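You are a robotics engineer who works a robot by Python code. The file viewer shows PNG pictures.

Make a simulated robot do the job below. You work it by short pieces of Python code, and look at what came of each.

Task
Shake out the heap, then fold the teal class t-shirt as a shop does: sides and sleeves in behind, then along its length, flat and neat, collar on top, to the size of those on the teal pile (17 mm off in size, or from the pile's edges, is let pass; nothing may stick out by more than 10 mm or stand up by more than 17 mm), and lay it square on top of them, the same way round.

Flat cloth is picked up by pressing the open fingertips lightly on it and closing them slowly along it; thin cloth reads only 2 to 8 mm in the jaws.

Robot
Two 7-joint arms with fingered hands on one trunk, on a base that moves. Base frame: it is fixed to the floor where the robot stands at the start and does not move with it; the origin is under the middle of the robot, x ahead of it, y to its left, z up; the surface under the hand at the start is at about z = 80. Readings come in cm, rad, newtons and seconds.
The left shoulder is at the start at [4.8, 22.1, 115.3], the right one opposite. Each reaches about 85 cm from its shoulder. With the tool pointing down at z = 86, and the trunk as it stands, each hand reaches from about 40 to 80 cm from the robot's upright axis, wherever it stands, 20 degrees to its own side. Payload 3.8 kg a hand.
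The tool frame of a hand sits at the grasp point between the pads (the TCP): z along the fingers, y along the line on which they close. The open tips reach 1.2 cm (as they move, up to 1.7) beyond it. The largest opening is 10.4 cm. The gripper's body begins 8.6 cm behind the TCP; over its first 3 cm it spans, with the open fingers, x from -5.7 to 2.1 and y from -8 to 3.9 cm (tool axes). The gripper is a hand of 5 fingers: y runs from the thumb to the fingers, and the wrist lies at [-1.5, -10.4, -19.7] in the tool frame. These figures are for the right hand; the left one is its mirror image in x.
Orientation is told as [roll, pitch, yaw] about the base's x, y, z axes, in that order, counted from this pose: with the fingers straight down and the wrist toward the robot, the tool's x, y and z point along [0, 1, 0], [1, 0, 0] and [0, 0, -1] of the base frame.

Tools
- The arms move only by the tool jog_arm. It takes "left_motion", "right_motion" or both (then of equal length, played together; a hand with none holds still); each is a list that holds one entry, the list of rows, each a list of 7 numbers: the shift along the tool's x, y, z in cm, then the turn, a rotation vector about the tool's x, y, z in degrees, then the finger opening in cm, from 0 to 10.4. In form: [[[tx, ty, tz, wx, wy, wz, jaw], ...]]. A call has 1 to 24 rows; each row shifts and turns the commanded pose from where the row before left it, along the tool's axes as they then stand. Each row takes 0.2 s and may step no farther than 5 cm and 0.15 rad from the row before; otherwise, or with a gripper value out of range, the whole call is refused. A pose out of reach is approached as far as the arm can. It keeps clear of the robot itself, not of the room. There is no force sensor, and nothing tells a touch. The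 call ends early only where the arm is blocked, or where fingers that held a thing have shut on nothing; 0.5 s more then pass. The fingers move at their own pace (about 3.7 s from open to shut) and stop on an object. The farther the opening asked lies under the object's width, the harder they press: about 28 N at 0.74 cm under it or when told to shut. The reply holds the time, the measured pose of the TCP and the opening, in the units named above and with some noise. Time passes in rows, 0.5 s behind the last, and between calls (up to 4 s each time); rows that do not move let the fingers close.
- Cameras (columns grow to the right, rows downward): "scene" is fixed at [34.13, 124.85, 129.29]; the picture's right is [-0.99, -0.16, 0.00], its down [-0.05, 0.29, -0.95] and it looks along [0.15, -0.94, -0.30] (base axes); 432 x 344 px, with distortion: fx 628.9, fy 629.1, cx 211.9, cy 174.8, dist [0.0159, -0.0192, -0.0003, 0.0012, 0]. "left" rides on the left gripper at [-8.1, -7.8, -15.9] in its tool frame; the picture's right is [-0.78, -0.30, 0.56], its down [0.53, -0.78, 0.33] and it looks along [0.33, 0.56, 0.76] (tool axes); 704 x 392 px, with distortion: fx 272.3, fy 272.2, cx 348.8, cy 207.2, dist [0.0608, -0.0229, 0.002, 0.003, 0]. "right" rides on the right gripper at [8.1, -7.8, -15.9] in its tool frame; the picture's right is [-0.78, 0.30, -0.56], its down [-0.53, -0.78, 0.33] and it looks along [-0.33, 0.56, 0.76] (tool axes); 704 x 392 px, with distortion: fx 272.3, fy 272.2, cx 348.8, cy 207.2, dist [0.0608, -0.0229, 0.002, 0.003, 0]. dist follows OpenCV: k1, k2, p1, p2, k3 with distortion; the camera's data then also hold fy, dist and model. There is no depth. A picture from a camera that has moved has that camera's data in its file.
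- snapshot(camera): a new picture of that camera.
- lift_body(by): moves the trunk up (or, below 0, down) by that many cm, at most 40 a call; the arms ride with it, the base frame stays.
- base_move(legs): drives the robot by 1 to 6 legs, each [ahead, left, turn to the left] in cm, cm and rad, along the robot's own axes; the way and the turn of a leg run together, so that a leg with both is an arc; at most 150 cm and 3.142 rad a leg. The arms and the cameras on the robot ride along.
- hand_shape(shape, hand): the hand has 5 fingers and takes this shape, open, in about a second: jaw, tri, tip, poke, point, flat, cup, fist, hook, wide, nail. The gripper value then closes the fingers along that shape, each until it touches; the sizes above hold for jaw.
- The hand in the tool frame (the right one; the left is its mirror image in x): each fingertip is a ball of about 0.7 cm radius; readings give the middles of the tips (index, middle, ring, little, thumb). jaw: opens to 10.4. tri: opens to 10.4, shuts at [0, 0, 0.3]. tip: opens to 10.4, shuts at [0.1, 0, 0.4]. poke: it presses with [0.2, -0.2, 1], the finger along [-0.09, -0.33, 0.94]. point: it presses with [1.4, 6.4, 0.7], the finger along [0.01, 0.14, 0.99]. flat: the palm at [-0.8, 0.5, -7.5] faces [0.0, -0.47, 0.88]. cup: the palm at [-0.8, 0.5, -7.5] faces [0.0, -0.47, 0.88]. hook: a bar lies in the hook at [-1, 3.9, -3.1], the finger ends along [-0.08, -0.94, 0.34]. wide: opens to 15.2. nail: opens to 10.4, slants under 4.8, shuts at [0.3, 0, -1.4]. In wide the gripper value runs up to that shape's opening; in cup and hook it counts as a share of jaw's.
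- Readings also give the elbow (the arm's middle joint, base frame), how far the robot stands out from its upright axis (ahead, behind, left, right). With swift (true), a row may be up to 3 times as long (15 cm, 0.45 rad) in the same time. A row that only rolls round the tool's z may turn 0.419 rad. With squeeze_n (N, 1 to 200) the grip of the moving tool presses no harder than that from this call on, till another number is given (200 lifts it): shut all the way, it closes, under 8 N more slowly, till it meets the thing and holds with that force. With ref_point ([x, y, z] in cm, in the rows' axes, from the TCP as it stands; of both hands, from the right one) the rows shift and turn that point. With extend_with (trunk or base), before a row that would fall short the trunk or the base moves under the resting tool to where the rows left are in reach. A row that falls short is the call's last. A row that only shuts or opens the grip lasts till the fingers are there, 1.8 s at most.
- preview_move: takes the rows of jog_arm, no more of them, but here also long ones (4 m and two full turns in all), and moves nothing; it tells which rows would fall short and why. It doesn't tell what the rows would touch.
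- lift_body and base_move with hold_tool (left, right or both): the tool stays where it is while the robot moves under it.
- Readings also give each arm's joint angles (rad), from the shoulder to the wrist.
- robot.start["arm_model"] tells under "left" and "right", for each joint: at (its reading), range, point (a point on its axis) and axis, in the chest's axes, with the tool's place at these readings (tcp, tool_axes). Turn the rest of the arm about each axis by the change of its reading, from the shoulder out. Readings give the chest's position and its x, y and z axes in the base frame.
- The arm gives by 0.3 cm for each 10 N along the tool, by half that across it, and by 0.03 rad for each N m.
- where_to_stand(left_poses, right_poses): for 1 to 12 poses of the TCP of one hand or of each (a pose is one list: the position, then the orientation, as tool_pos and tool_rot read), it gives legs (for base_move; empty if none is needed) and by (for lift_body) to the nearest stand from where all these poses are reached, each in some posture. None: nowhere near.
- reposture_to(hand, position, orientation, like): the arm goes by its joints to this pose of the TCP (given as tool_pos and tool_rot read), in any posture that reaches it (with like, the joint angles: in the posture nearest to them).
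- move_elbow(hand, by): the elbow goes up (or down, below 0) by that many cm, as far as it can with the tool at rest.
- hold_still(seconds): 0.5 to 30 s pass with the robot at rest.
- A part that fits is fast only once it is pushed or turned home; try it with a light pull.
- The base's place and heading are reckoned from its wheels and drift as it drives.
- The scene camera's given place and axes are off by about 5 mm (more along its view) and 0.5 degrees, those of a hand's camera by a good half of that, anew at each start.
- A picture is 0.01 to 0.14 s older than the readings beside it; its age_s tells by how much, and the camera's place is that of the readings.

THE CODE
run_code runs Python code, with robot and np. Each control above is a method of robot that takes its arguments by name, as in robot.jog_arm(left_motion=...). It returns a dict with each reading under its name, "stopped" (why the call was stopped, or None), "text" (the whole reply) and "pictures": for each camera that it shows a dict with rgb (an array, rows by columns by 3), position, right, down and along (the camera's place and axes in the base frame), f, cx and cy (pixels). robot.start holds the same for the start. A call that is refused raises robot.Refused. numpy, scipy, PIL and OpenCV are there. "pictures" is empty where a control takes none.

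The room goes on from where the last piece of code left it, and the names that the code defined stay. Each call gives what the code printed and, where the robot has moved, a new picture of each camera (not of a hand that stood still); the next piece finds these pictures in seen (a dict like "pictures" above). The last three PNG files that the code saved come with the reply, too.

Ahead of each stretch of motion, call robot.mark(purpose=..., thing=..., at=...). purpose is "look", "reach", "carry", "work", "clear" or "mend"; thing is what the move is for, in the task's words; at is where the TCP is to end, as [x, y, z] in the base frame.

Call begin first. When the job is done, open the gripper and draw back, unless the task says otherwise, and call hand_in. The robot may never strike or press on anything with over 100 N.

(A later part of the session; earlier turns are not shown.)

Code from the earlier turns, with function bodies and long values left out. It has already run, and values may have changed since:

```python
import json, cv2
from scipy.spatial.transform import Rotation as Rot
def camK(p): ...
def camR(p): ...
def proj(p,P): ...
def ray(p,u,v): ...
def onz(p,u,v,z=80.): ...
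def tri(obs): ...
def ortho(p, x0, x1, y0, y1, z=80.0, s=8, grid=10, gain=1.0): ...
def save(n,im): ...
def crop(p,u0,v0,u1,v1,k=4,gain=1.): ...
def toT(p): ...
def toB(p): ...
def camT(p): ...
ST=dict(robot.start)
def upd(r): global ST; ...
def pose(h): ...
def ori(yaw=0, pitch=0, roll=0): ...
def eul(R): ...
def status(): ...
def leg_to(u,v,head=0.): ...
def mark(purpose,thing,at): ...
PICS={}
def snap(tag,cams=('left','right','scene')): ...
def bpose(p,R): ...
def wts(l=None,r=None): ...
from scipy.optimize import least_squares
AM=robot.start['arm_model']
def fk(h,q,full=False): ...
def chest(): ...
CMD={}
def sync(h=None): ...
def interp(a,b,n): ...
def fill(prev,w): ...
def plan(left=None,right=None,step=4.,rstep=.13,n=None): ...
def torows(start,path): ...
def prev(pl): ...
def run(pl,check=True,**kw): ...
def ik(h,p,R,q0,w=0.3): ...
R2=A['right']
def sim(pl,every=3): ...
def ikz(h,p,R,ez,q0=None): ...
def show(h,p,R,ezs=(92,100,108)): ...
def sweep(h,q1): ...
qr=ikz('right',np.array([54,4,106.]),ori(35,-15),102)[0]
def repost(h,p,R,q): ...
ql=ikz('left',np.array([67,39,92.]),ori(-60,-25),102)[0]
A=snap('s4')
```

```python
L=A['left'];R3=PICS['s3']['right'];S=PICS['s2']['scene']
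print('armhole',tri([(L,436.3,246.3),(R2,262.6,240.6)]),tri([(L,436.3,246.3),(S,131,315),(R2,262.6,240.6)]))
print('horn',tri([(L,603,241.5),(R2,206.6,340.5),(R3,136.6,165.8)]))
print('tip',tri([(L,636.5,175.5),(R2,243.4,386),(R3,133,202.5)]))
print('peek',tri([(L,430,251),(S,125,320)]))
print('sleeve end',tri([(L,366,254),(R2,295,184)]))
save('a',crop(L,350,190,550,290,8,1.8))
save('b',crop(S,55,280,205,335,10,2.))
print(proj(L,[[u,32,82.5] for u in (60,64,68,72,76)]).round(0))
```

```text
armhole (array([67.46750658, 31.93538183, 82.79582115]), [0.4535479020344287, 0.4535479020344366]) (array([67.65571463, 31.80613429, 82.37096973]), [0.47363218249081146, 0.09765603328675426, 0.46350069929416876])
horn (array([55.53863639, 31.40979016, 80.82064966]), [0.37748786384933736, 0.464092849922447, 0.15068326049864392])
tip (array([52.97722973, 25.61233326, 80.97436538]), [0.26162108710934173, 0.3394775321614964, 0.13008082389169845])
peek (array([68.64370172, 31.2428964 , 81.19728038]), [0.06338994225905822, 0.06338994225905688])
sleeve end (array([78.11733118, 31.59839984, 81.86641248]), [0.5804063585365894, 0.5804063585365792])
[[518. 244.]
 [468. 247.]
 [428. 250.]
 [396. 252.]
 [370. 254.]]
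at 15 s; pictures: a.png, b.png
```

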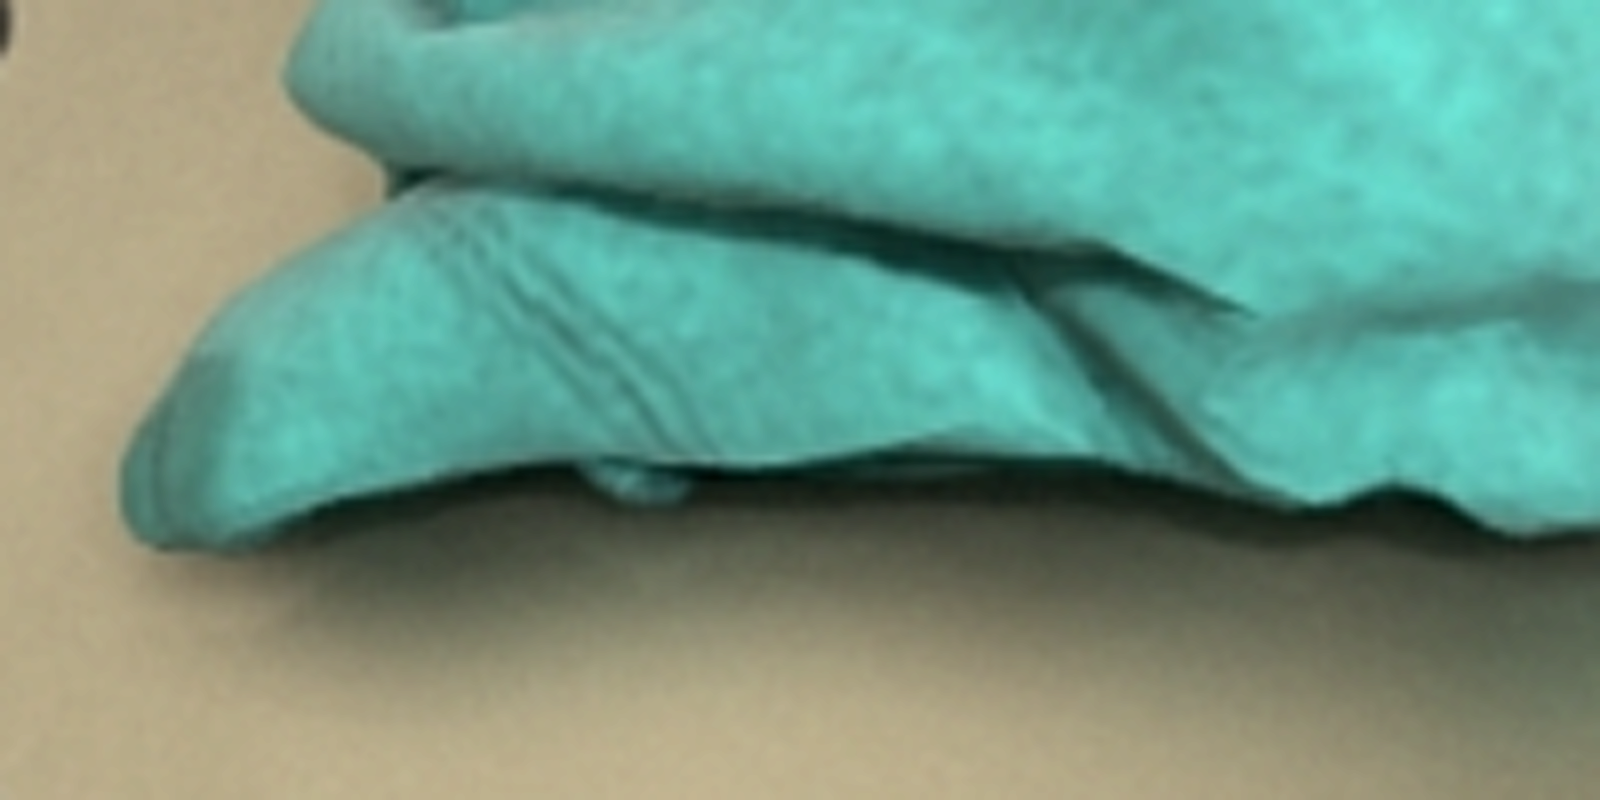

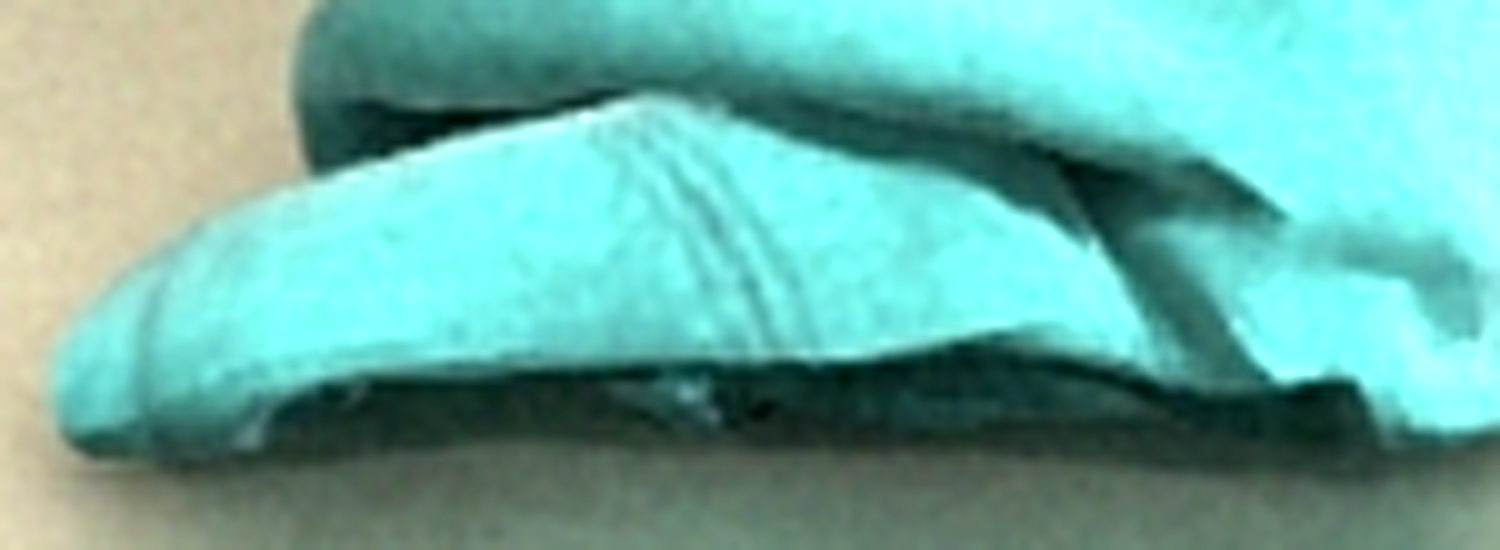

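```python
Rg=ori(-68,-28)
mark('reach','t-shirt',[72.4,30.6,82.5])
pl=plan(left=[([71.5,33.2,85.5],Rg,3.6)],n=[9])
pl['left']=[(p,R,3.6) for p,R,j in pl['left']]
run(pl)
def tips(h):
    p,R=pose(h); return p+np.array(ST[h+'_fingertips'])@R.T
print(tips('left').round(2))
A=snap('s5')
def marks(p,pts,box,k=4,gain=1.5):
    im=crop(p,*box,k,gain).copy()
    for uv in proj(p,pts):
        cv2.circle(im,(int((uv[0]-box[0]+.5)*k),int((uv[1]-box[1]+.5)*k)),3,(255,0,0),-1)
    return im
save('a',marks(A['left'],np.vstack([tips('left'),[[72,31.8,82.3],[67.6,31.8,82.4]]]),(250,120,600,392),4,1.8))
```

```text
preview 9 rows: ok
left err [-0.02 -0.08 -0.07] 0.3 tips [[-0.61, 2.4, 0.38], [1.13, 2.53, 0.36], [2.7, 2.52, -0.04], [4.14, 2.81, -1.19], [-0.04, -2.57, 0.28]]
left [71.48 33.12 85.43] rpy [ -0.3 -28.  -68.1] open 3.72 elbow [37. 67. 96.] q [1.485, 0.693, -1.189, 1.346, 2.094, -0.78, -0.935]
right [ 54.06   3.99 105.96] rpy [ -0.1 -15.   35.1] open 10.37 elbow [ 14. -21. 115.] q [0.56, 1.946, 0.148, 2.121, 2.157, -0.829, -0.051]
base [ 5.6 28. ] 0.004 chest [ 10.4  27.9 105. ] t 17.6 stopped None
[[71.77 30.76 86.22]
 [73.43 31.3  86.29]
 [74.81 32.07 86.63]
 [76.05 32.87 87.78]
 [70.65 35.09 83.98]]
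at 18 s; pictures: scene, left, a.png
```

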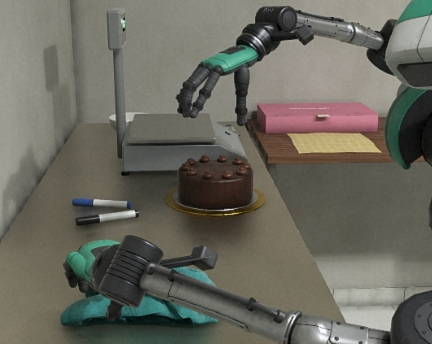

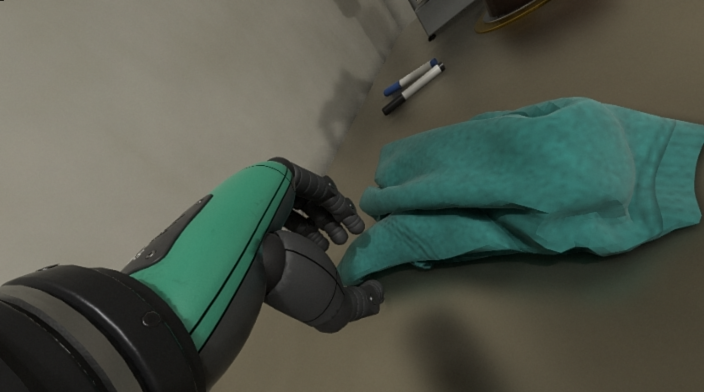

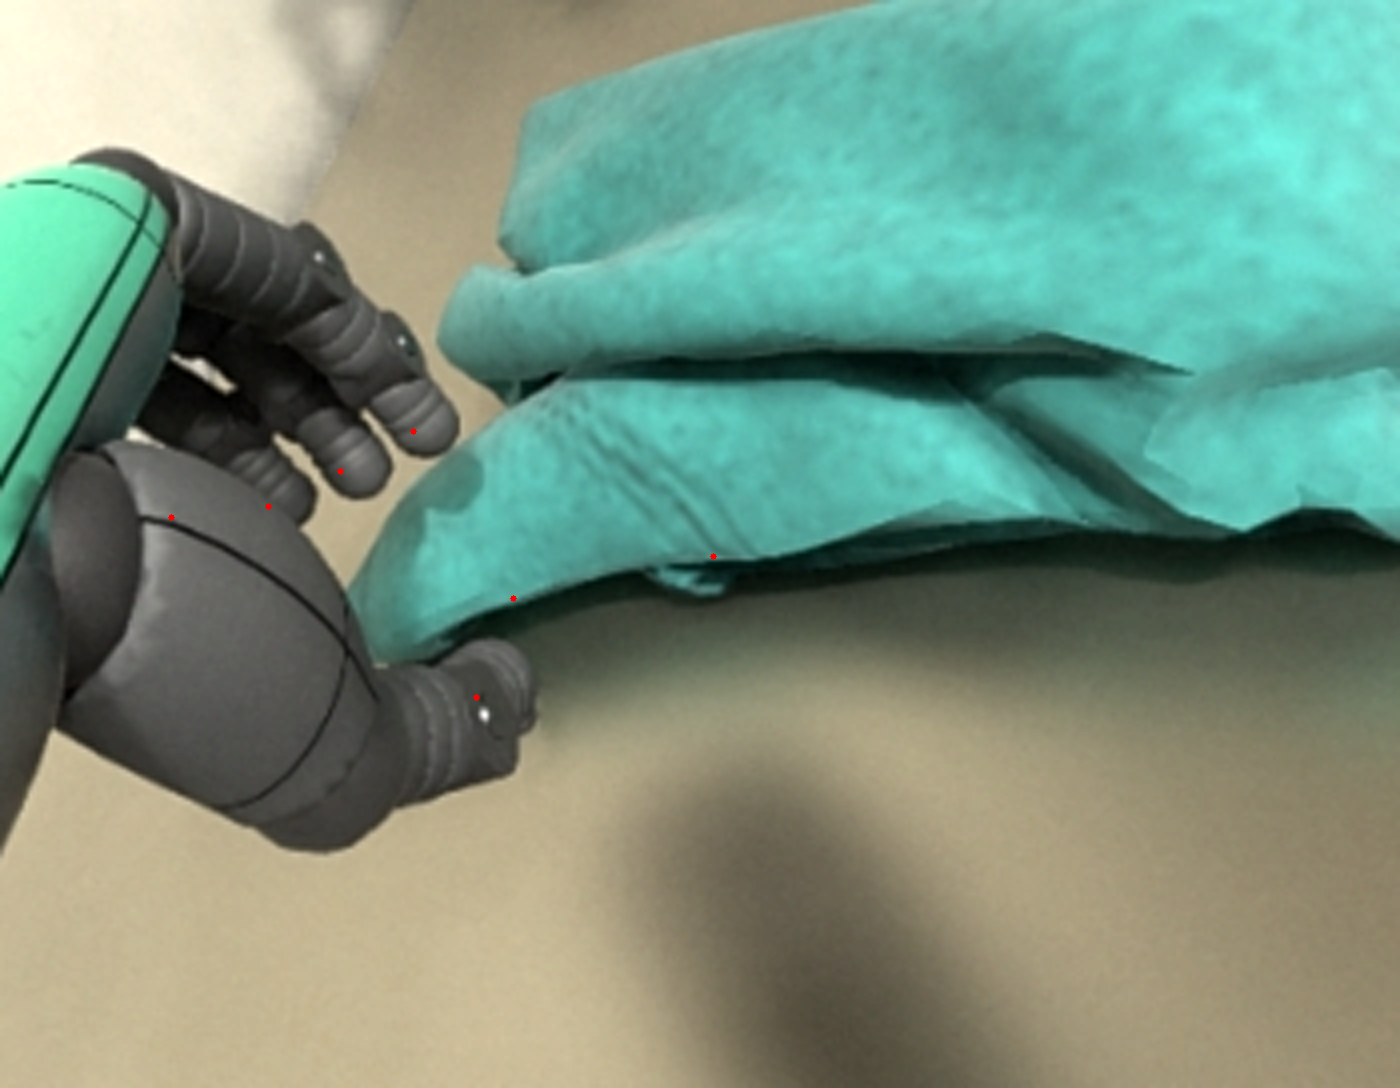

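```python
pl=plan(left=[([71.8,32.0,83.3],Rg,3.6),([72.2,30.3,82.6],Rg,3.6)],n=[2,2])
run(pl)
A=snap('s6',('left',)); save('a',marks(A['left'],tips('left'),(250,120,600,392),3,1.8))
def grip(**kw):
    sq=kw.pop('squeeze_n',None); rows=kw.pop('rows',1)
    pl={h:[(CMD[h][0],CMD[h][1],j)]*rows for h,j in kw.items()}
    return run(pl,check=False,**({'squeeze_n':sq} if sq else {}))
grip(left=0)
A=snap('s7',('left',)); save('b',marks(A['left'],tips('left'),(250,120,600,392),3,1.8))
```

```text
preview 4 rows: ok
left err [ 0.01 -0.03 -0.04] 0.3 tips [[-0.61, 2.4, 0.38], [1.13, 2.53, 0.36], [2.7, 2.52, -0.04], [4.14, 2.81, -1.19], [-0.04, -2.57, 0.28]]
left [72.21 30.27 82.56] rpy [ -0.3 -27.9 -68. ] open 3.72 elbow [38. 65. 95.] q [1.47, 0.609, -1.229, 1.279, 2.089, -0.724, -0.969]
right [ 54.07   3.99 105.96] rpy [ -0.1 -15.   35.1] open 10.37 elbow [ 14. -21. 115.] q [0.56, 1.946, 0.148, 2.121, 2.157, -0.829, -0.051]
base [ 5.6 28. ] 0.004 chest [ 10.4  27.9 105. ] t 18.9 stopped None
left err [ 0.01 -0.   -0.01] 0.2 tips [[-0.61, 0.61, 0.49], [0.98, -0.13, 0.32], [2.71, 0.03, 0.11], [4.25, 0.06, -1.22], [0.01, -0.72, 0.41]]
left [72.21 30.3  82.59] rpy [ -0.2 -27.9 -68. ] open 0.0 elbow [38. 65. 95.] q [1.47, 0.611, -1.229, 1.279, 2.089, -0.724, -0.969]
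right [ 54.06   3.99 105.96] rpy [ -0.1 -15.   35.1] open 10.37 elbow [ 14. -21. 115.] q [0.56, 1.946, 0.148, 2.121, 2.157, -0.829, -0.051]
base [ 5.6 28. ] 0.003 chest [ 10.4  27.9 105. ] t 21.6 stopped None
at 22 s; pictures: scene, left, a.png, b.png
```

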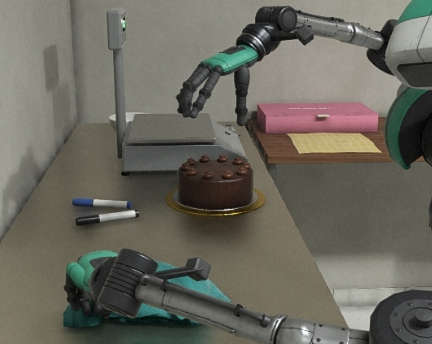

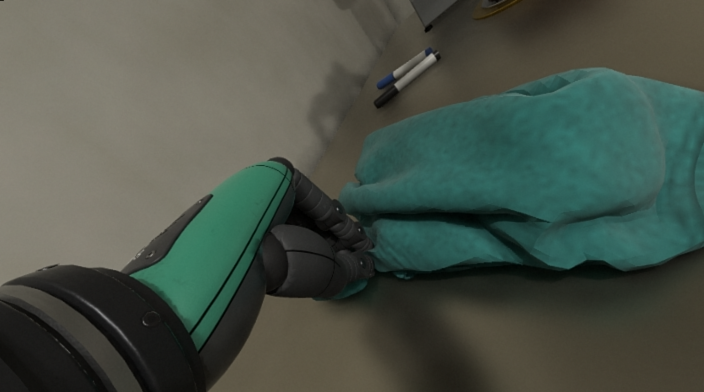

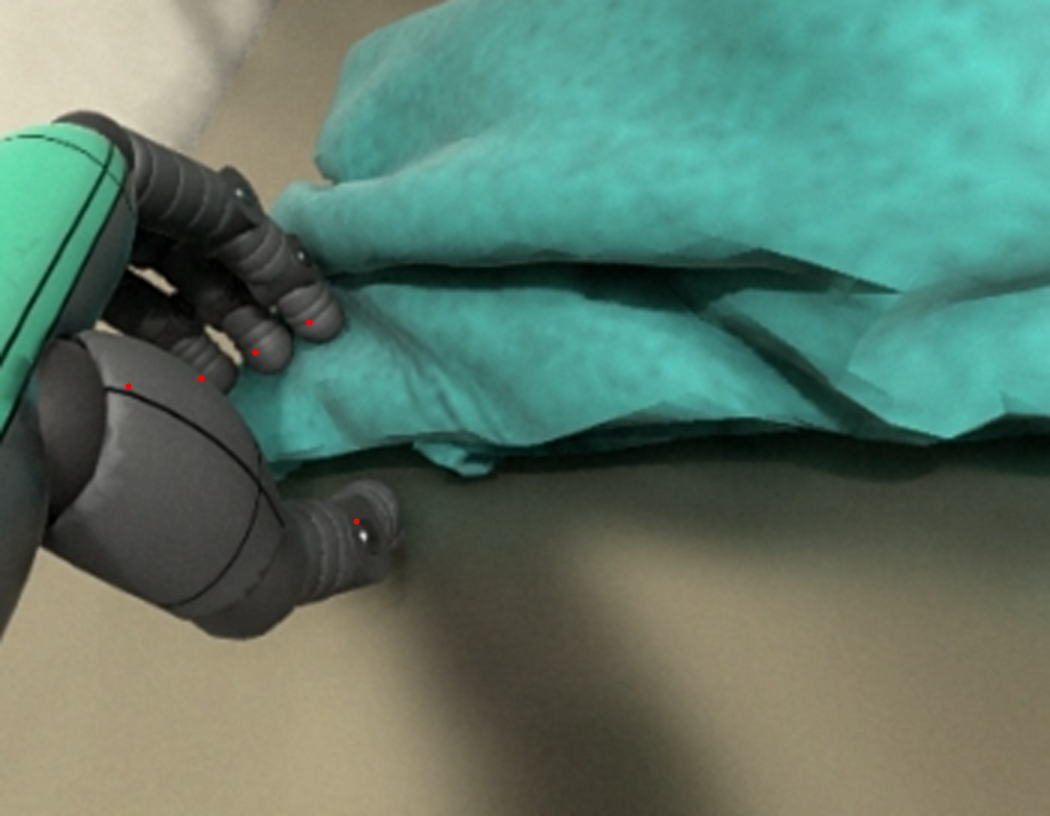

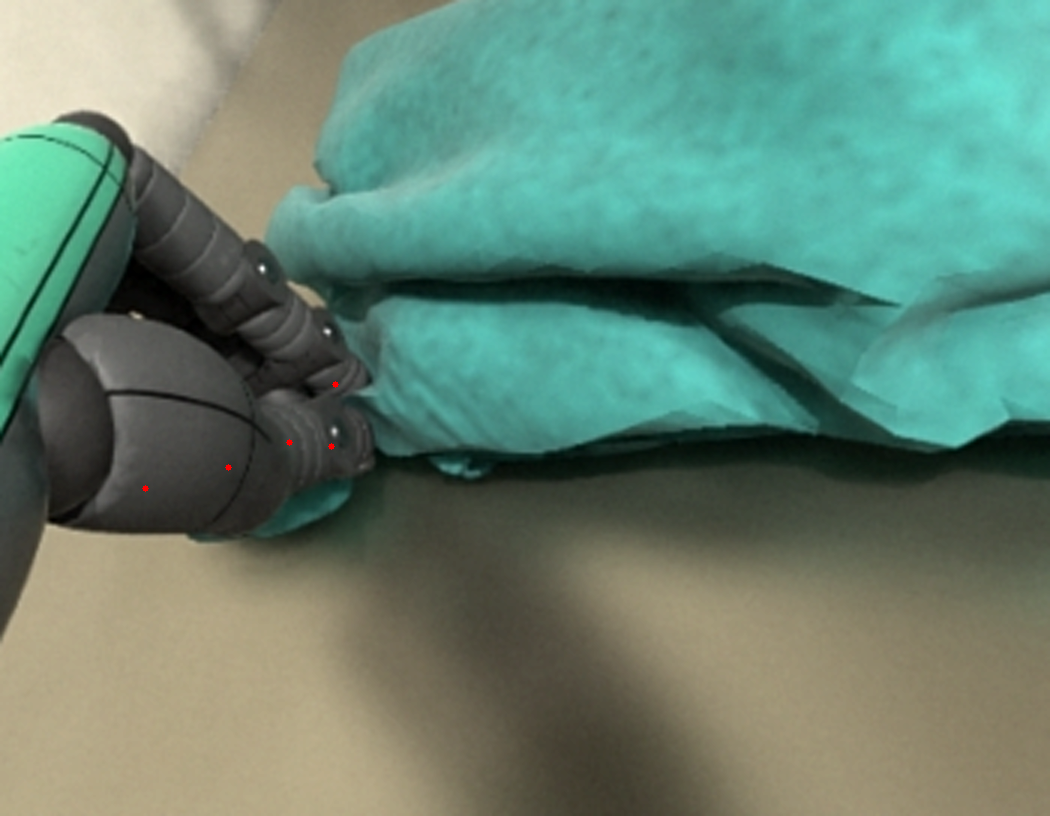

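```python
mark('work','heap',[62,36,103])
pl=plan(left=[([71,31.5,88],Rg,0),([64,35,103],ori(-45,-25),0)],step=[2.5,3.5])
run(pl)
A=snap('s8')
save('a',crop(A['scene'],40,130,340,344,4,1.4))
```

```text
preview 8 rows: ok
left err [ 0.09  0.05 -0.04] 0.1 tips [[-0.8, 0.83, 0.6], [1.09, -0.67, 0.14], [2.71, 0.03, 0.11], [4.25, 0.06, -1.22], [-0.02, -0.1, 0.18]]
left [ 64.09  35.05 102.96] rpy [ -0.1 -25.1 -45. ] open 0.0 elbow [ 32.  73. 108.] q [2.009, 0.995, -1.395, 1.925, 1.545, -0.766, 0.246]
right [ 54.07   3.99 105.93] rpy [ -0.1 -15.   35.1] open 10.37 elbow [ 14. -21. 115.] q [0.559, 1.944, 0.148, 2.122, 2.155, -0.827, -0.051]
base [ 5.6 28. ] 0.003 chest [ 10.4  27.9 105.1] t 23.7 stopped None
at 24 s; pictures: scene, left, a.png
```

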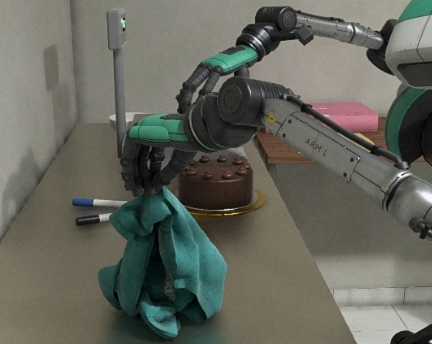

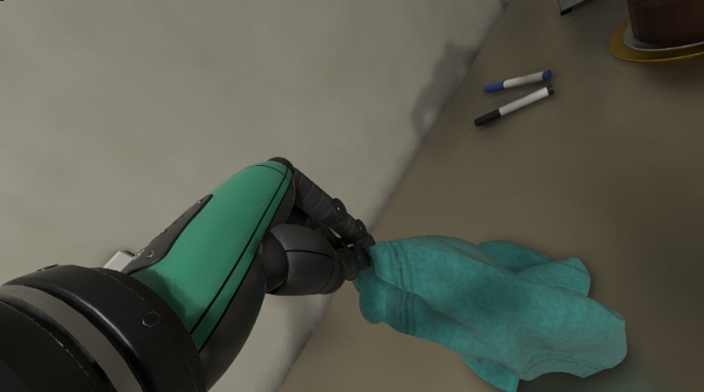

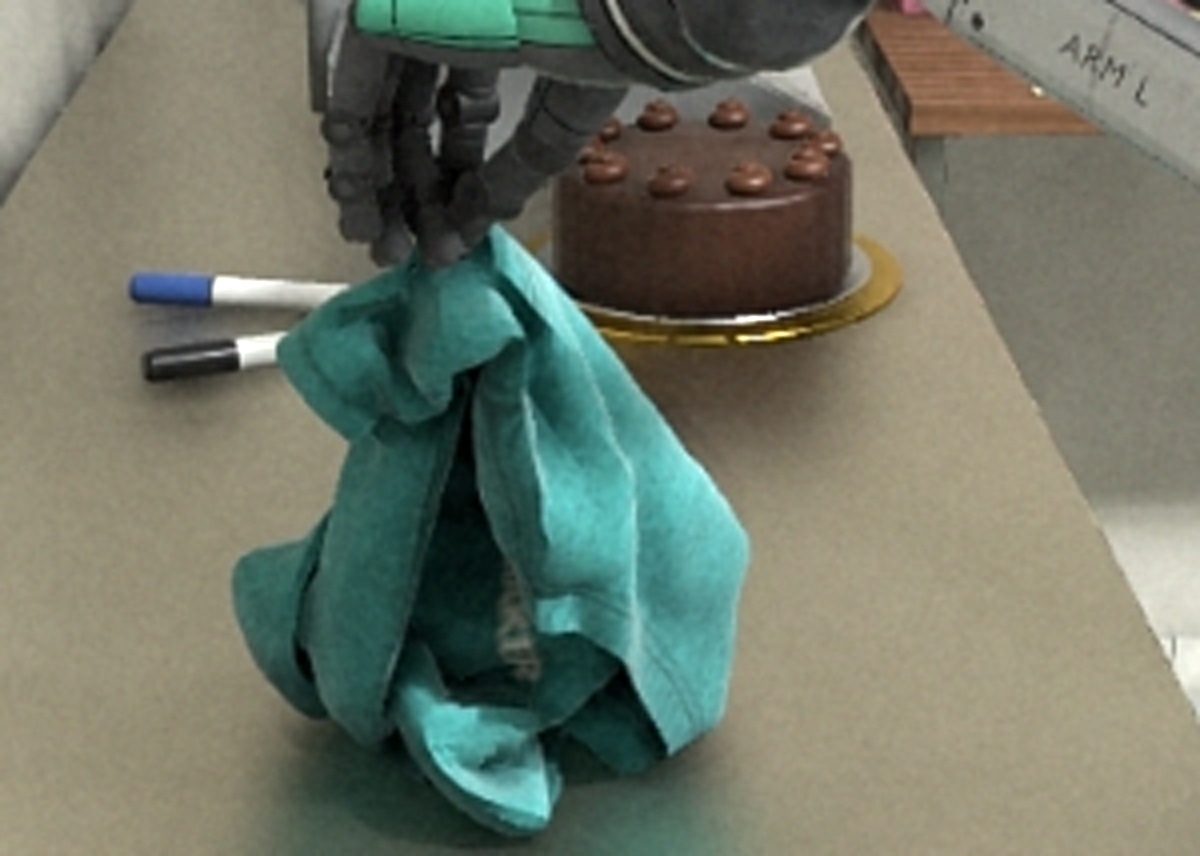

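```python
mark('work','heap',[60,36,131])
pl=plan(left=[([60,36,131],ori(-30,-35),0)],step=4)
sim(pl,4)
run(pl)
A=snap('s9')
save('a',crop(A['scene'],40,0,340,344,3,1.4))
save('b',crop(A['right'],0,0,400,300,3,1.4))
```

```text
left 3 [ 62.  36. 117.] e0.00 [ 2.25  0.93 -1.29  1.86  1.55 -0.97  0.44] elb [ 32.  72. 112.] wr [ 48.  48. 129.]
left 7 [ 60.  36. 131.] e0.00 [ 2.49  0.76 -1.23  1.6   1.55 -1.18  0.52] elb [ 32.  68. 119.] wr [ 44.  47. 141.]
preview 8 rows: ok
left err [0.1  0.02 0.04] 0.1 tips [[-0.8, 0.83, 0.6], [1.03, -0.54, 0.1], [2.71, 0.03, 0.11], [4.25, 0.06, -1.22], [-0.02, -0.1, 0.18]]
left [ 60.1   36.02 131.04] rpy [  0.  -35.  -30.1] open 0.0 elbow [ 32.  68. 119.] q [2.485, 0.759, -1.216, 1.595, 1.545, -1.183, 0.51]
right [ 54.04   3.98 105.96] rpy [ -0.1 -15.   35.1] open 10.37 elbow [ 14. -21. 115.] q [0.56, 1.946, 0.148, 2.121, 2.157, -0.829, -0.051]
base [ 5.6 28. ] 0.003 chest [ 10.4  27.9 105. ] t 26.1 stopped None
at 26 s; pictures: scene, left, a.png, b.png
```

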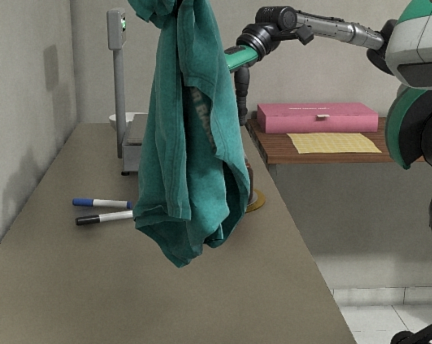

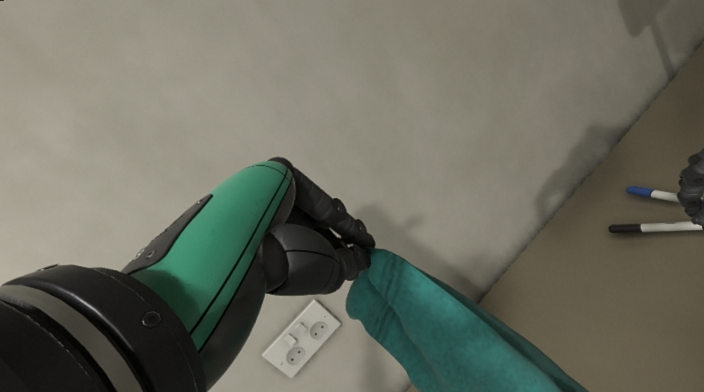

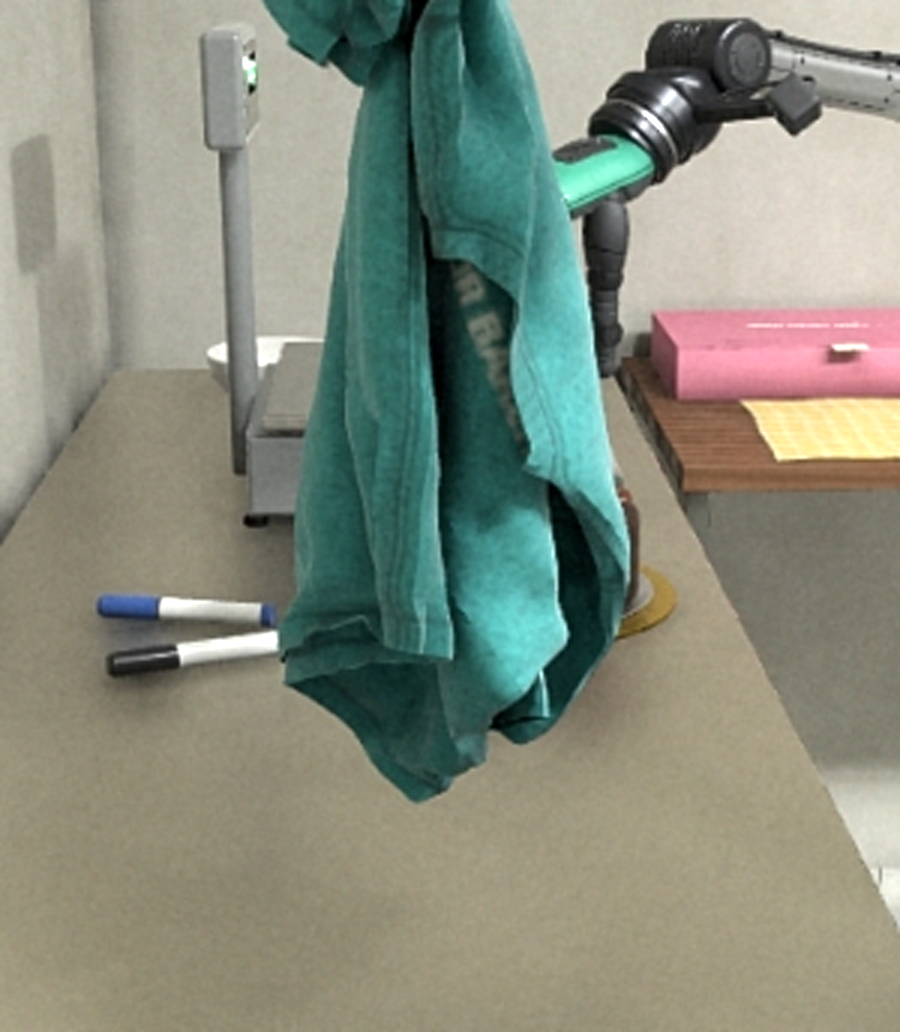

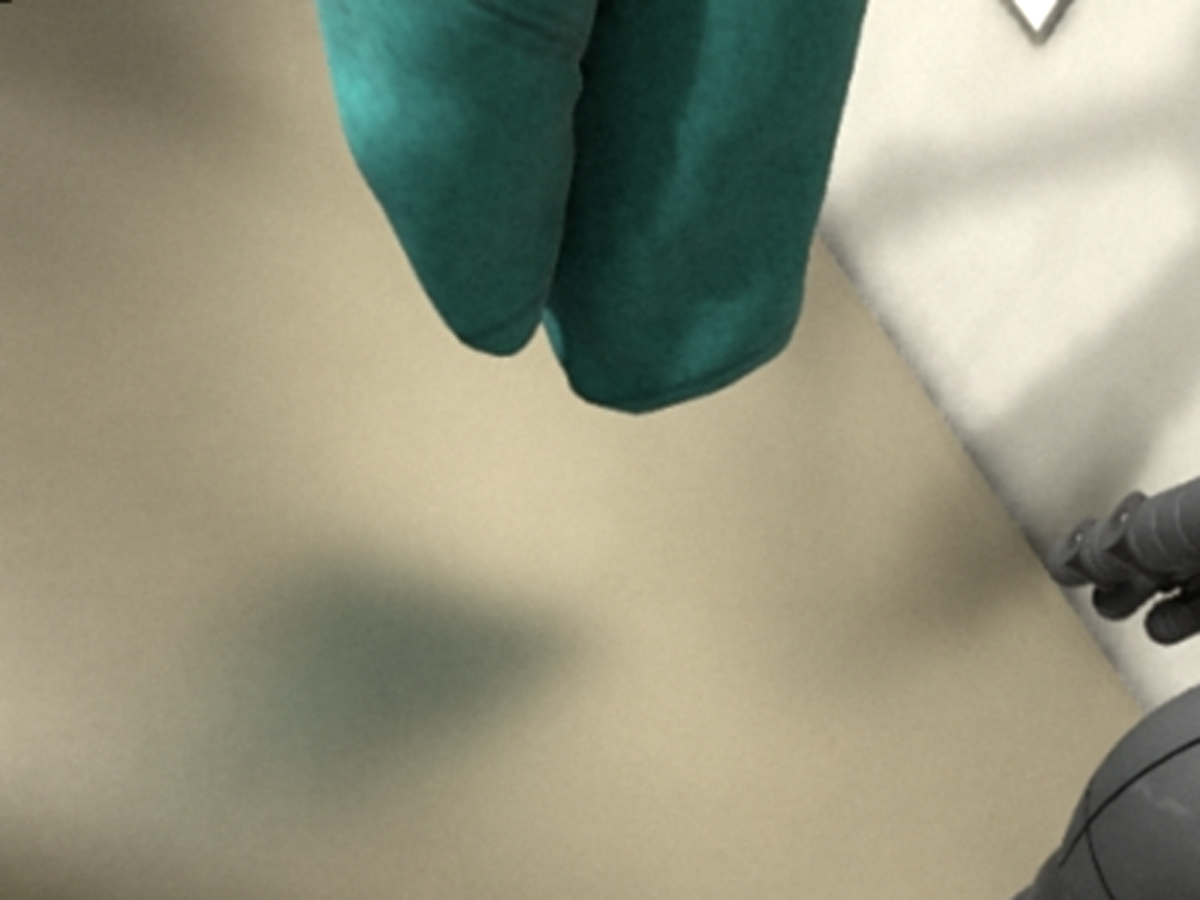

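```python
S,R_=A['scene'],A['right']
print(tri([(S,213,247),(R_,166.3,118)]),tri([(S,178,266),(R_,212.3,137)]))
def epi(pa,uv,pb,box,k,gain,ds=np.arange(20,120,2)):
    pts=[pa['position']+ray(pa,*uv)*d for d in ds]; return pts
def onplane(p,u,v,ax,val):
    d=ray(p,u,v); return p['position']+d*(val-p['position'][ax])/d[ax]
for uv in [(249.5,185),(244,215),(225,160),(215,155),(185,80),(235,236)]:
    print(uv,[onplane(S,*uv,1,v).round(1).tolist() for v in (28,34,40)])
for uv in [(106,0),(114,45),(130,75),(150,110),(190,15),(160,0)]:
    print(uv,[onplane(R_,*uv,1,v).round(1).tolist() for v in (28,32,36)])
save('a',crop(S,170,60,270,270,6,2.0))
save('b',crop(R_,90,0,300,150,6,2.0))
```

```text
(array([55.86354288, 29.61196943, 91.9452737 ]), [0.4151332775435356, 0.41513327754352514]) (array([61.45889919, 28.89397761, 89.06254861]), [0.9514896172904971, 0.9514896172905151])
(249.5, 185) [[50.1, 28.0, 100.7], [50.8, 34.0, 102.7], [51.6, 40.0, 104.7]]
(244, 215) [[50.8, 28.0, 96.0], [51.5, 34.0, 98.4], [52.2, 40.0, 100.7]]
(225, 160) [[53.7, 28.0, 104.5], [54.2, 34.0, 106.2], [54.7, 40.0, 108.0]]
(215, 155) [[55.1, 28.0, 105.3], [55.5, 34.0, 106.9], [55.9, 40.0, 108.6]]
(185, 80) [[59.2, 28.0, 116.0], [59.4, 34.0, 116.9], [59.5, 40.0, 117.8]]
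(235, 236) [[52.1, 28.0, 92.7], [52.7, 34.0, 95.3], [53.3, 40.0, 97.8]]
(106, 0) [[49.2, 28.0, 104.9], [50.7, 32.0, 102.5], [52.3, 36.0, 100.2]]
(114, 45) [[49.9, 28.0, 101.5], [51.6, 32.0, 98.6], [53.3, 36.0, 95.6]]
(130, 75) [[51.3, 28.0, 98.9], [53.2, 32.0, 95.5], [55.2, 36.0, 92.1]]
(150, 110) [[53.5, 28.0, 94.8], [55.8, 32.0, 90.7], [58.1, 36.0, 86.6]]
(190, 15) [[54.7, 28.0, 105.7], [57.1, 32.0, 103.4], [59.6, 36.0, 101.2]]
(160, 0) [[52.3, 28.0, 106.1], [54.4, 32.0, 103.9], [56.5, 36.0, 101.7]]
at 26 s; pictures: a.png, b.png
```

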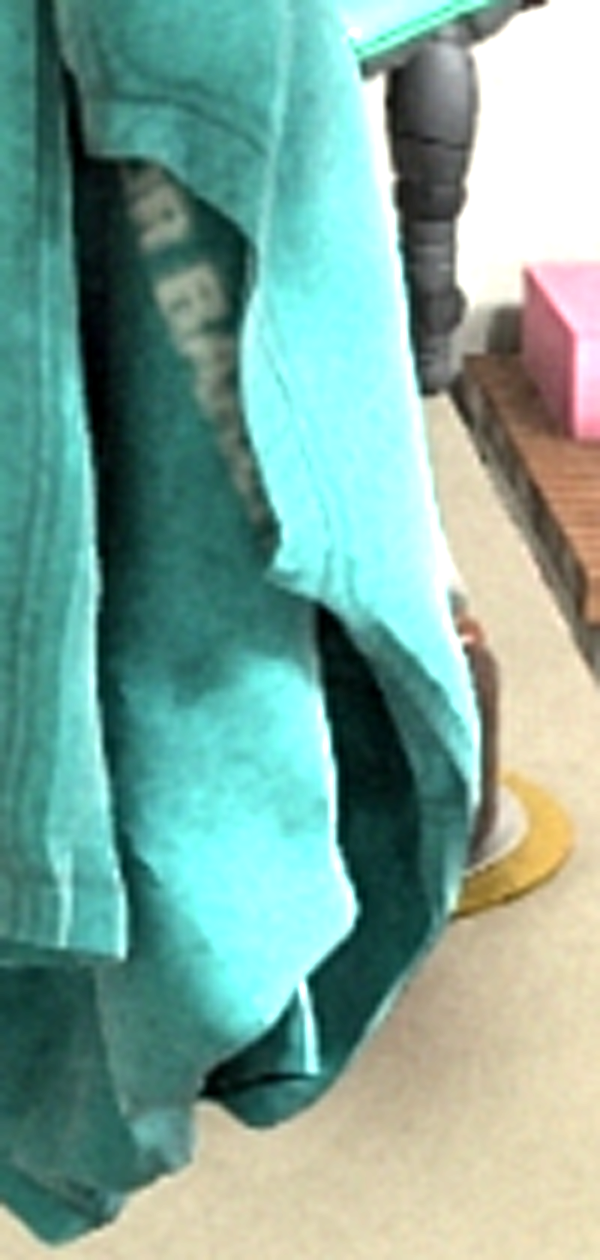

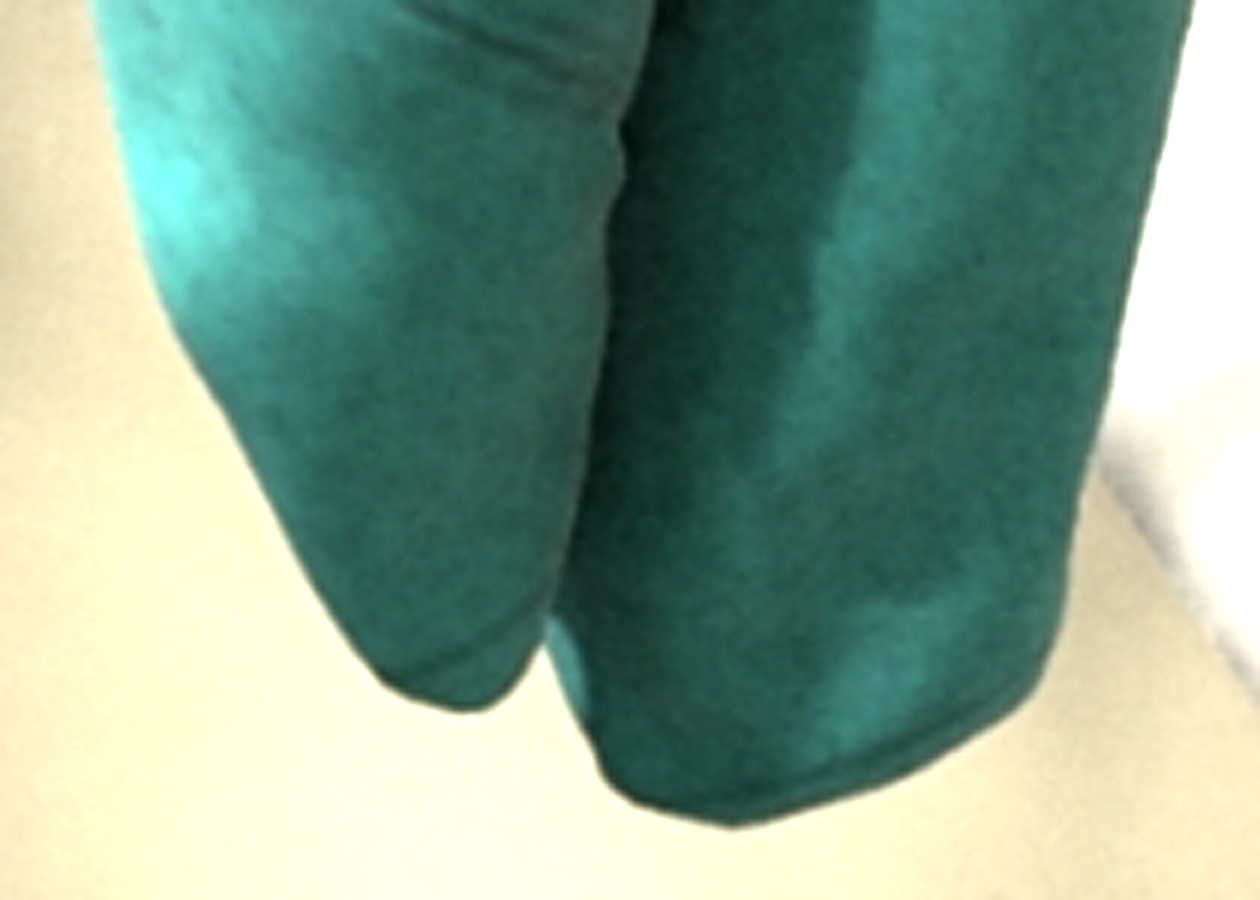

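```python
def shake_ori(psi,delta):
    psi,delta=np.radians([psi,delta]); z=np.array([np.cos(psi)*np.cos(delta),np.sin(psi)*np.cos(delta),-np.sin(delta)]); y=np.array([np.sin(psi),-np.cos(psi),0]); return np.stack([np.cross(y,z),y,z],1)
for psi,de in [(35,25),(45,30),(55,35)]:
    show('right',[61,33,99],shake_ori(psi,de),(98,108))
show('left',[62,43,131],ori(35,-35),(110,120))
pl=plan(left=[([62,43,131],ori(35,-35),0)],right=[([53,24,105],shake_ori(45,30),6)],step=4)
sim(pl,4); prev(pl)
```

```text
right [61, 33, 99] [ 65.  -0. -55.] e0.00 [ 1.61  0.33 -1.32  2.11  0.18 -1.89  2.7 ] elb [42. -1. 98.] wr [ 40.  31. 106.]
right [61, 33, 99] [ 65.  -0. -55.] e0.02 [ 1.95  0.37 -1.59  2.11  0.45 -1.8   2.98] elb [ 42.  -2. 107.] wr [ 40.  31. 106.]
right [61, 33, 99] [ 60.   0. -45.] e0.00 [ 1.6   0.43 -1.25  2.15  0.31 -1.72  2.54] elb [41. -4. 98.] wr [ 41.  28. 108.]
right [61, 33, 99] [ 60.   0. -45.] e0.00 [ 2.    0.48 -1.58  2.15  0.55 -1.58  2.84] elb [ 41.  -5. 108.] wr [ 41.  28. 108.]
right [61, 33, 99] [ 55.   0. -35.] e0.00 [ 1.58  0.5  -1.17  2.15  0.46 -1.57  2.35] elb [41. -6. 98.] wr [ 43.  25. 109.]
right [61, 33, 99] [ 55.   0. -35.] e0.00 [ 2.    0.58 -1.55  2.15  0.65 -1.39  2.63] elb [ 40.  -8. 108.] wr [ 43.  25. 109.]
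left [62, 43, 131] [  0. -35.  35.] e0.15 [ 2.58  0.39 -1.36  1.41  0.81 -1.99  1.13] elb [ 35.  59. 123.] wr [ 45.  33. 141.]
left [62, 43, 131] [  0. -35.  35.] e0.04 [ 2.59  0.39 -1.37  1.4   0.82 -1.99  1.13] elb [ 35.  58. 123.] wr [ 45.  33. 141.]
left 3 [ 61.  38. 131.] e0.00 [ 2.6   0.71 -1.33  1.65  1.3  -1.37  0.83] elb [ 31.  67. 121.] wr [ 41.  43. 141.]
left 7 [ 61.  40. 131.] e0.00 [ 2.69  0.6  -1.45  1.6   1.14 -1.61  1.05] elb [ 31.  64. 123.] wr [ 41.  38. 141.]
left 11 [ 62.  42. 131.] e0.00 [ 2.74  0.45 -1.56  1.45  1.04 -1.83  1.19] elb [ 31.  60. 125.] wr [ 44.  34. 141.]
left 12 [ 62.  43. 131.] e0.00 [ 2.75  0.4  -1.59  1.4   1.02 -1.88  1.22] elb [ 32.  59. 126.] wr [ 45.  33. 141.]
right 3 [ 54.  10. 106.] e0.00 [ 0.62  2.27  0.01  2.34  2.08 -0.37  0.67] elb [ 11. -17. 123.] wr [ 39.  -0. 119.]
right 7 [ 53.  16. 105.] e0.56 [ 0.47  2.37  0.26  2.49  1.16 -0.45  2.22] elb [ 13. -14. 126.] wr [ 37.   7. 116.]
right 11 [ 53.  22. 105.] e1.33 [ 0.07  2.48  0.8   2.49  1.1  -0.97  2.98] elb [ 21. -11. 127.] wr [ 35.  17. 115.]
right 12 [ 53.  24. 105.] e0.72 [-0.46  2.35  1.27  2.49  1.   -1.39  2.98] elb [ 30. -13. 120.] wr [ 34.  19. 114.]
preview 13 rows: right hand would fall short: row 9, 10, 11, 12, 13 (row 9: joint 4 at its end (1 is at the shoulder); short by 1.5 cm and 0.122 rad; the last pose is in reach with the trunk moved by 10.0 cm; with extend_with the robot looks for a place from which the rows are in reach)
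left fingertips at the last pose, as now bent (base frame): [[52.3, 55.9, 131.0], [50.0, 56.1, 130.6], [49.1, 57.6, 130.9], [47.4, 58.1, 132.0], [51.1, 55.7, 130.8]]
right fingertips at the last pose, as now bent (base frame): [[51.6, 32.5, 105.4], [51.2, 31.8, 103.9], [50.6, 30.8, 102.6], [49.2, 28.9, 102.3], [41.5, 38.4, 105.0]]
at 29 s; pictures: scene
```

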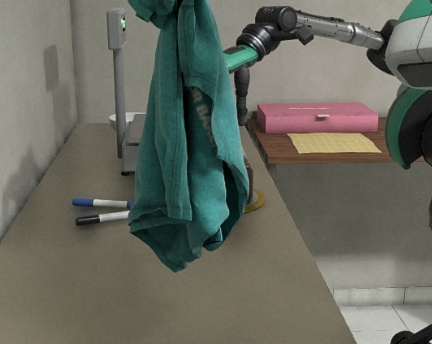

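```python
def margin(h,q):
    lo,hi=np.array(AM[h]['range']).T; return float(np.min(np.minimum(q-lo,hi-q)))
def best(h,p,R,ezs=(96,104,112,120),q0=None):
    o=[]
    for ez in ezs:
        q,e,pts=ikz(h,np.array(p,float),R,ez,q0); o.append((margin(h,q)-e*2,q,pts[3]))
    return max(o,key=lambda t:t[0])
for u,v,z in [(68,38,127),(70,42,126),(66,36,128)]:
    for yl,pit in [(20,-35),(20,-55),(40,-55),(40,-70)]:
        m,q,e=best('left',[u,v,z],ori(yl,pit),(110,120)); print('L',u,v,z,yl,pit,round(m,2),q.round(2),e.round(0))
for p in [(66,28,95),(68,31,95)]:
    for psi in (20,35,50,65):
        for de in (20,45):
            m,q,e=best('right',p,shake_ori(psi,de),(96,104),q0=[1.4,.6,-1,1.9,.5,-1.5,2]); print('R',p,psi,de,round(m,2),q.round(2),e.round(0))
```

```text
L 68 38 127 20 -35 0.27 [ 2.43  0.38 -1.31  1.41  0.79 -1.74  1.09] [ 37.  58. 120.]
L 68 38 127 20 -55 0.37 [ 2.48  0.5  -1.52  1.71  0.56 -1.64  1.32] [ 36.  61. 120.]
L 68 38 127 40 -55 0.06 [ 2.43  0.24 -1.51  1.42  0.4  -1.95  1.28] [ 38.  54. 120.]
L 68 38 127 40 -70 0.1 [ 2.02  0.22 -1.18  1.57 -0.34 -1.91  0.97] [ 43.  54. 110.]
L 70 42 126 20 -35 0.38 [ 2.46  0.49 -1.42  1.44  0.86 -1.62  1.09] [ 36.  61. 120.]
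L 70 42 126 20 -55 0.44 [ 2.53  0.6  -1.64  1.73  0.59 -1.52  1.35] [ 34.  64. 120.]
L 70 42 126 40 -55 0.15 [ 2.45  0.35 -1.6   1.47  0.45 -1.86  1.33] [ 38.  57. 120.]
L 70 42 126 40 -70 0.16 [ 2.03  0.35 -1.23  1.61 -0.26 -1.85  1.05] [ 42.  57. 110.]
L 66 36 128 20 -35 0.18 [ 2.41  0.32 -1.23  1.41  0.74 -1.82  1.07] [ 38.  57. 120.]
L 66 36 128 20 -55 0.29 [ 2.45  0.44 -1.44  1.7   0.54 -1.72  1.28] [ 37.  60. 120.]
L 66 36 128 40 -55 -0.02 [ 1.96 -0.02 -0.85  1.41 -0.45 -1.99  0.74] [ 43.  47. 109.]
L 66 36 128 40 -70 0.06 [ 2.01  0.15 -1.13  1.56 -0.4  -1.95  0.91] [ 43.  52. 110.]
R (66, 28, 95) 20 20 0.08 [ 1.55  0.34 -1.41  1.95 -0.   -1.93  2.86] [42. -1. 96.]
R (66, 28, 95) 20 45 0.04 [ 1.84  0.29 -1.45  1.79  0.62 -1.97  2.73] [ 43.   0. 104.]
R (66, 28, 95) 35 20 0.22 [ 1.52  0.54 -1.38  2.09  0.04 -1.62  2.78] [40. -7. 96.]
R (66, 28, 95) 35 45 0.27 [ 1.84  0.45 -1.45  1.93  0.62 -1.73  2.57] [ 42.  -4. 104.]
R (66, 28, 95) 50 20 0.34 [ 1.48  0.72 -1.32  2.15  0.12 -1.25  2.66] [ 37. -11.  96.]
R (66, 28, 95) 50 45 0.51 [ 1.84  0.61 -1.44  2.    0.67 -1.45  2.38] [ 40.  -8. 104.]
R (66, 28, 95) 65 20 0.39 [ 1.42  0.85 -1.23  2.12  0.29 -0.86  2.45] [ 34. -14.  96.]
R (66, 28, 95) 65 45 0.51 [ 1.47  0.63 -1.05  2.01  0.64 -1.33  1.91] [38. -9. 96.]
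R (68, 31, 95) 20 20 0.12 [ 1.55  0.23 -1.4   1.8  -0.02 -1.88  2.85] [42.  2. 96.]
R (68, 31, 95) 20 45 0.08 [ 1.84  0.17 -1.45  1.62  0.59 -1.93  2.7 ] [ 44.   4. 104.]
R (68, 31, 95) 35 20 0.23 [ 1.54  0.43 -1.39  1.96  0.03 -1.6   2.77] [41. -4. 96.]
R (68, 31, 95) 35 45 0.3 [ 1.84  0.34 -1.45  1.78  0.61 -1.71  2.55] [ 43.  -1. 104.]
R (68, 31, 95) 50 20 0.34 [ 1.51  0.6  -1.34  2.03  0.11 -1.25  2.66] [39. -8. 96.]
R (68, 31, 95) 50 45 0.57 [ 1.84  0.49 -1.45  1.87  0.66 -1.44  2.37] [ 41.  -5. 104.]
R (68, 31, 95) 65 20 0.51 [ 1.47  0.73 -1.27  2.01  0.28 -0.87  2.46] [ 37. -11.  96.]
R (68, 31, 95) 65 45 0.63 [ 1.49  0.52 -1.07  1.88  0.61 -1.33  1.9 ] [40. -6. 96.]
at 29 s; pictures: none, as the robot has not moved
```

```python
mark('work','heap',[69,41,127])
pl=plan(left=[([69,41,127],ori(25,-52),0)],step=2,rstep=.1)
run(pl)
Rr=shake_ori(48,42); pr_=np.array([60,21,103.])
q=ikz('right',pr_,Rr,103,[1.8,.6,-1.4,2,.6,-1.45,2.3]);print(q[0].round(2),q[1]); sweep('right',q[0]); qr=q[0]
```

```text
preview 11 rows: ok
left err [ 0.09 -0.03 -0.08] 0.4 tips [[-0.84, 0.88, 0.65], [1.03, -0.54, 0.1], [2.71, 0.03, 0.11], [4.25, 0.06, -1.22], [0.0, -0.03, 0.22]]
left [ 69.09  40.97 126.92] rpy [ -0.3 -51.7  25.3] open 0.0 elbow [ 35.  61. 121.] q [2.548, 0.497, -1.616, 1.63, 0.651, -1.639, 1.333]
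right [ 54.06   4.01 105.96] rpy [ -0.1 -15.   35.1] open 10.37 elbow [ 14. -21. 116.] q [0.557, 1.944, 0.147, 2.122, 2.155, -0.826, -0.051]
base [ 5.6 28. ] 0.004 chest [ 10.4  27.9 105.1] t 31.5 stopped None
[ 1.73  0.82 -1.08  2.28  0.79 -1.65  2.27] 6.983476126119405e-05
0.0 tcp [ 54.   4. 106.] cam [ 40.   4. 119.] elb [ 14. -21. 115.] wr [ 42.  -6. 122.]
0.12 tcp [ 54.   2. 104.] cam [ 41.   3. 119.] elb [ 14. -23. 111.] wr [ 42.  -8. 120.]
0.25 tcp [ 54.   2. 101.] cam [ 44.   3. 118.] elb [ 16. -23. 108.] wr [ 43.  -8. 118.]
0.38 tcp [55.  3. 99.] cam [ 46.   4. 117.] elb [ 18. -23. 104.] wr [ 44.  -6. 116.]
0.5 tcp [56.  6. 98.] cam [ 49.   6. 116.] elb [ 21. -23. 102.] wr [ 45.  -4. 115.]
0.62 tcp [57.  9. 98.] cam [ 51.   9. 116.] elb [ 25. -21. 100.] wr [ 45.   1. 115.]
0.75 tcp [59. 13. 99.] cam [ 52.  13. 117.] elb [ 29. -19. 100.] wr [ 45.   6. 115.]
0.88 tcp [ 60.  17. 100.] cam [ 52.  17. 118.] elb [ 33. -17. 101.] wr [ 44.  11. 115.]
1.0 tcp [ 60.  21. 103.] cam [ 50.  21. 120.] elb [ 36. -14. 103.] wr [ 42.  16. 115.]
at 32 s; pictures: scene, left
```

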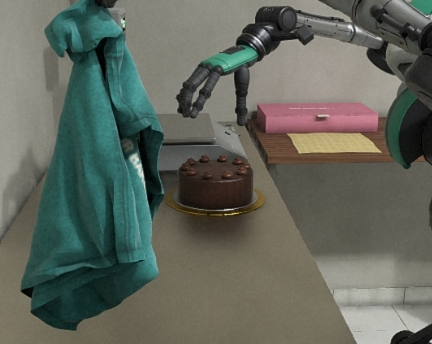

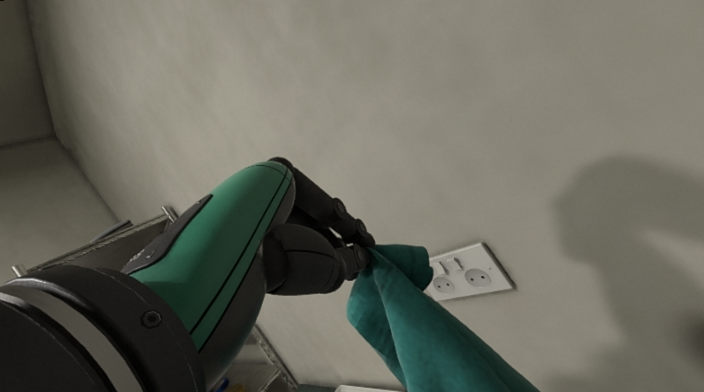

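```python
A=snap('s10',('right','scene'))
mark('reach','t-shirt',pr_)
repost('right',pr_,Rr,qr)
A=snap('s11',('right','scene'))
save('a',crop(PICS['s10']['right'],100,0,400,220,4,1.7))
save('b',crop(A['right'],0,0,480,392,3,1.7))
```

```text
left [ 69.06  40.99 126.96] rpy [ -0.3 -51.7  25.3] open 0.0 elbow [ 35.  61. 122.] q [2.562, 0.497, -1.63, 1.628, 0.663, -1.632, 1.339]
right [ 59.97  21.05 102.99] rpy [ 48.   -0.2 -42. ] open 10.37 elbow [ 36. -13. 102.] q [1.681, 0.798, -1.025, 2.281, 0.761, -1.682, 2.241]
base [ 5.6 28. ] 0.003 chest [ 10.4  27.9 105. ] t 35.5 stopped None
at 36 s; pictures: scene, right, a.png, b.png
```

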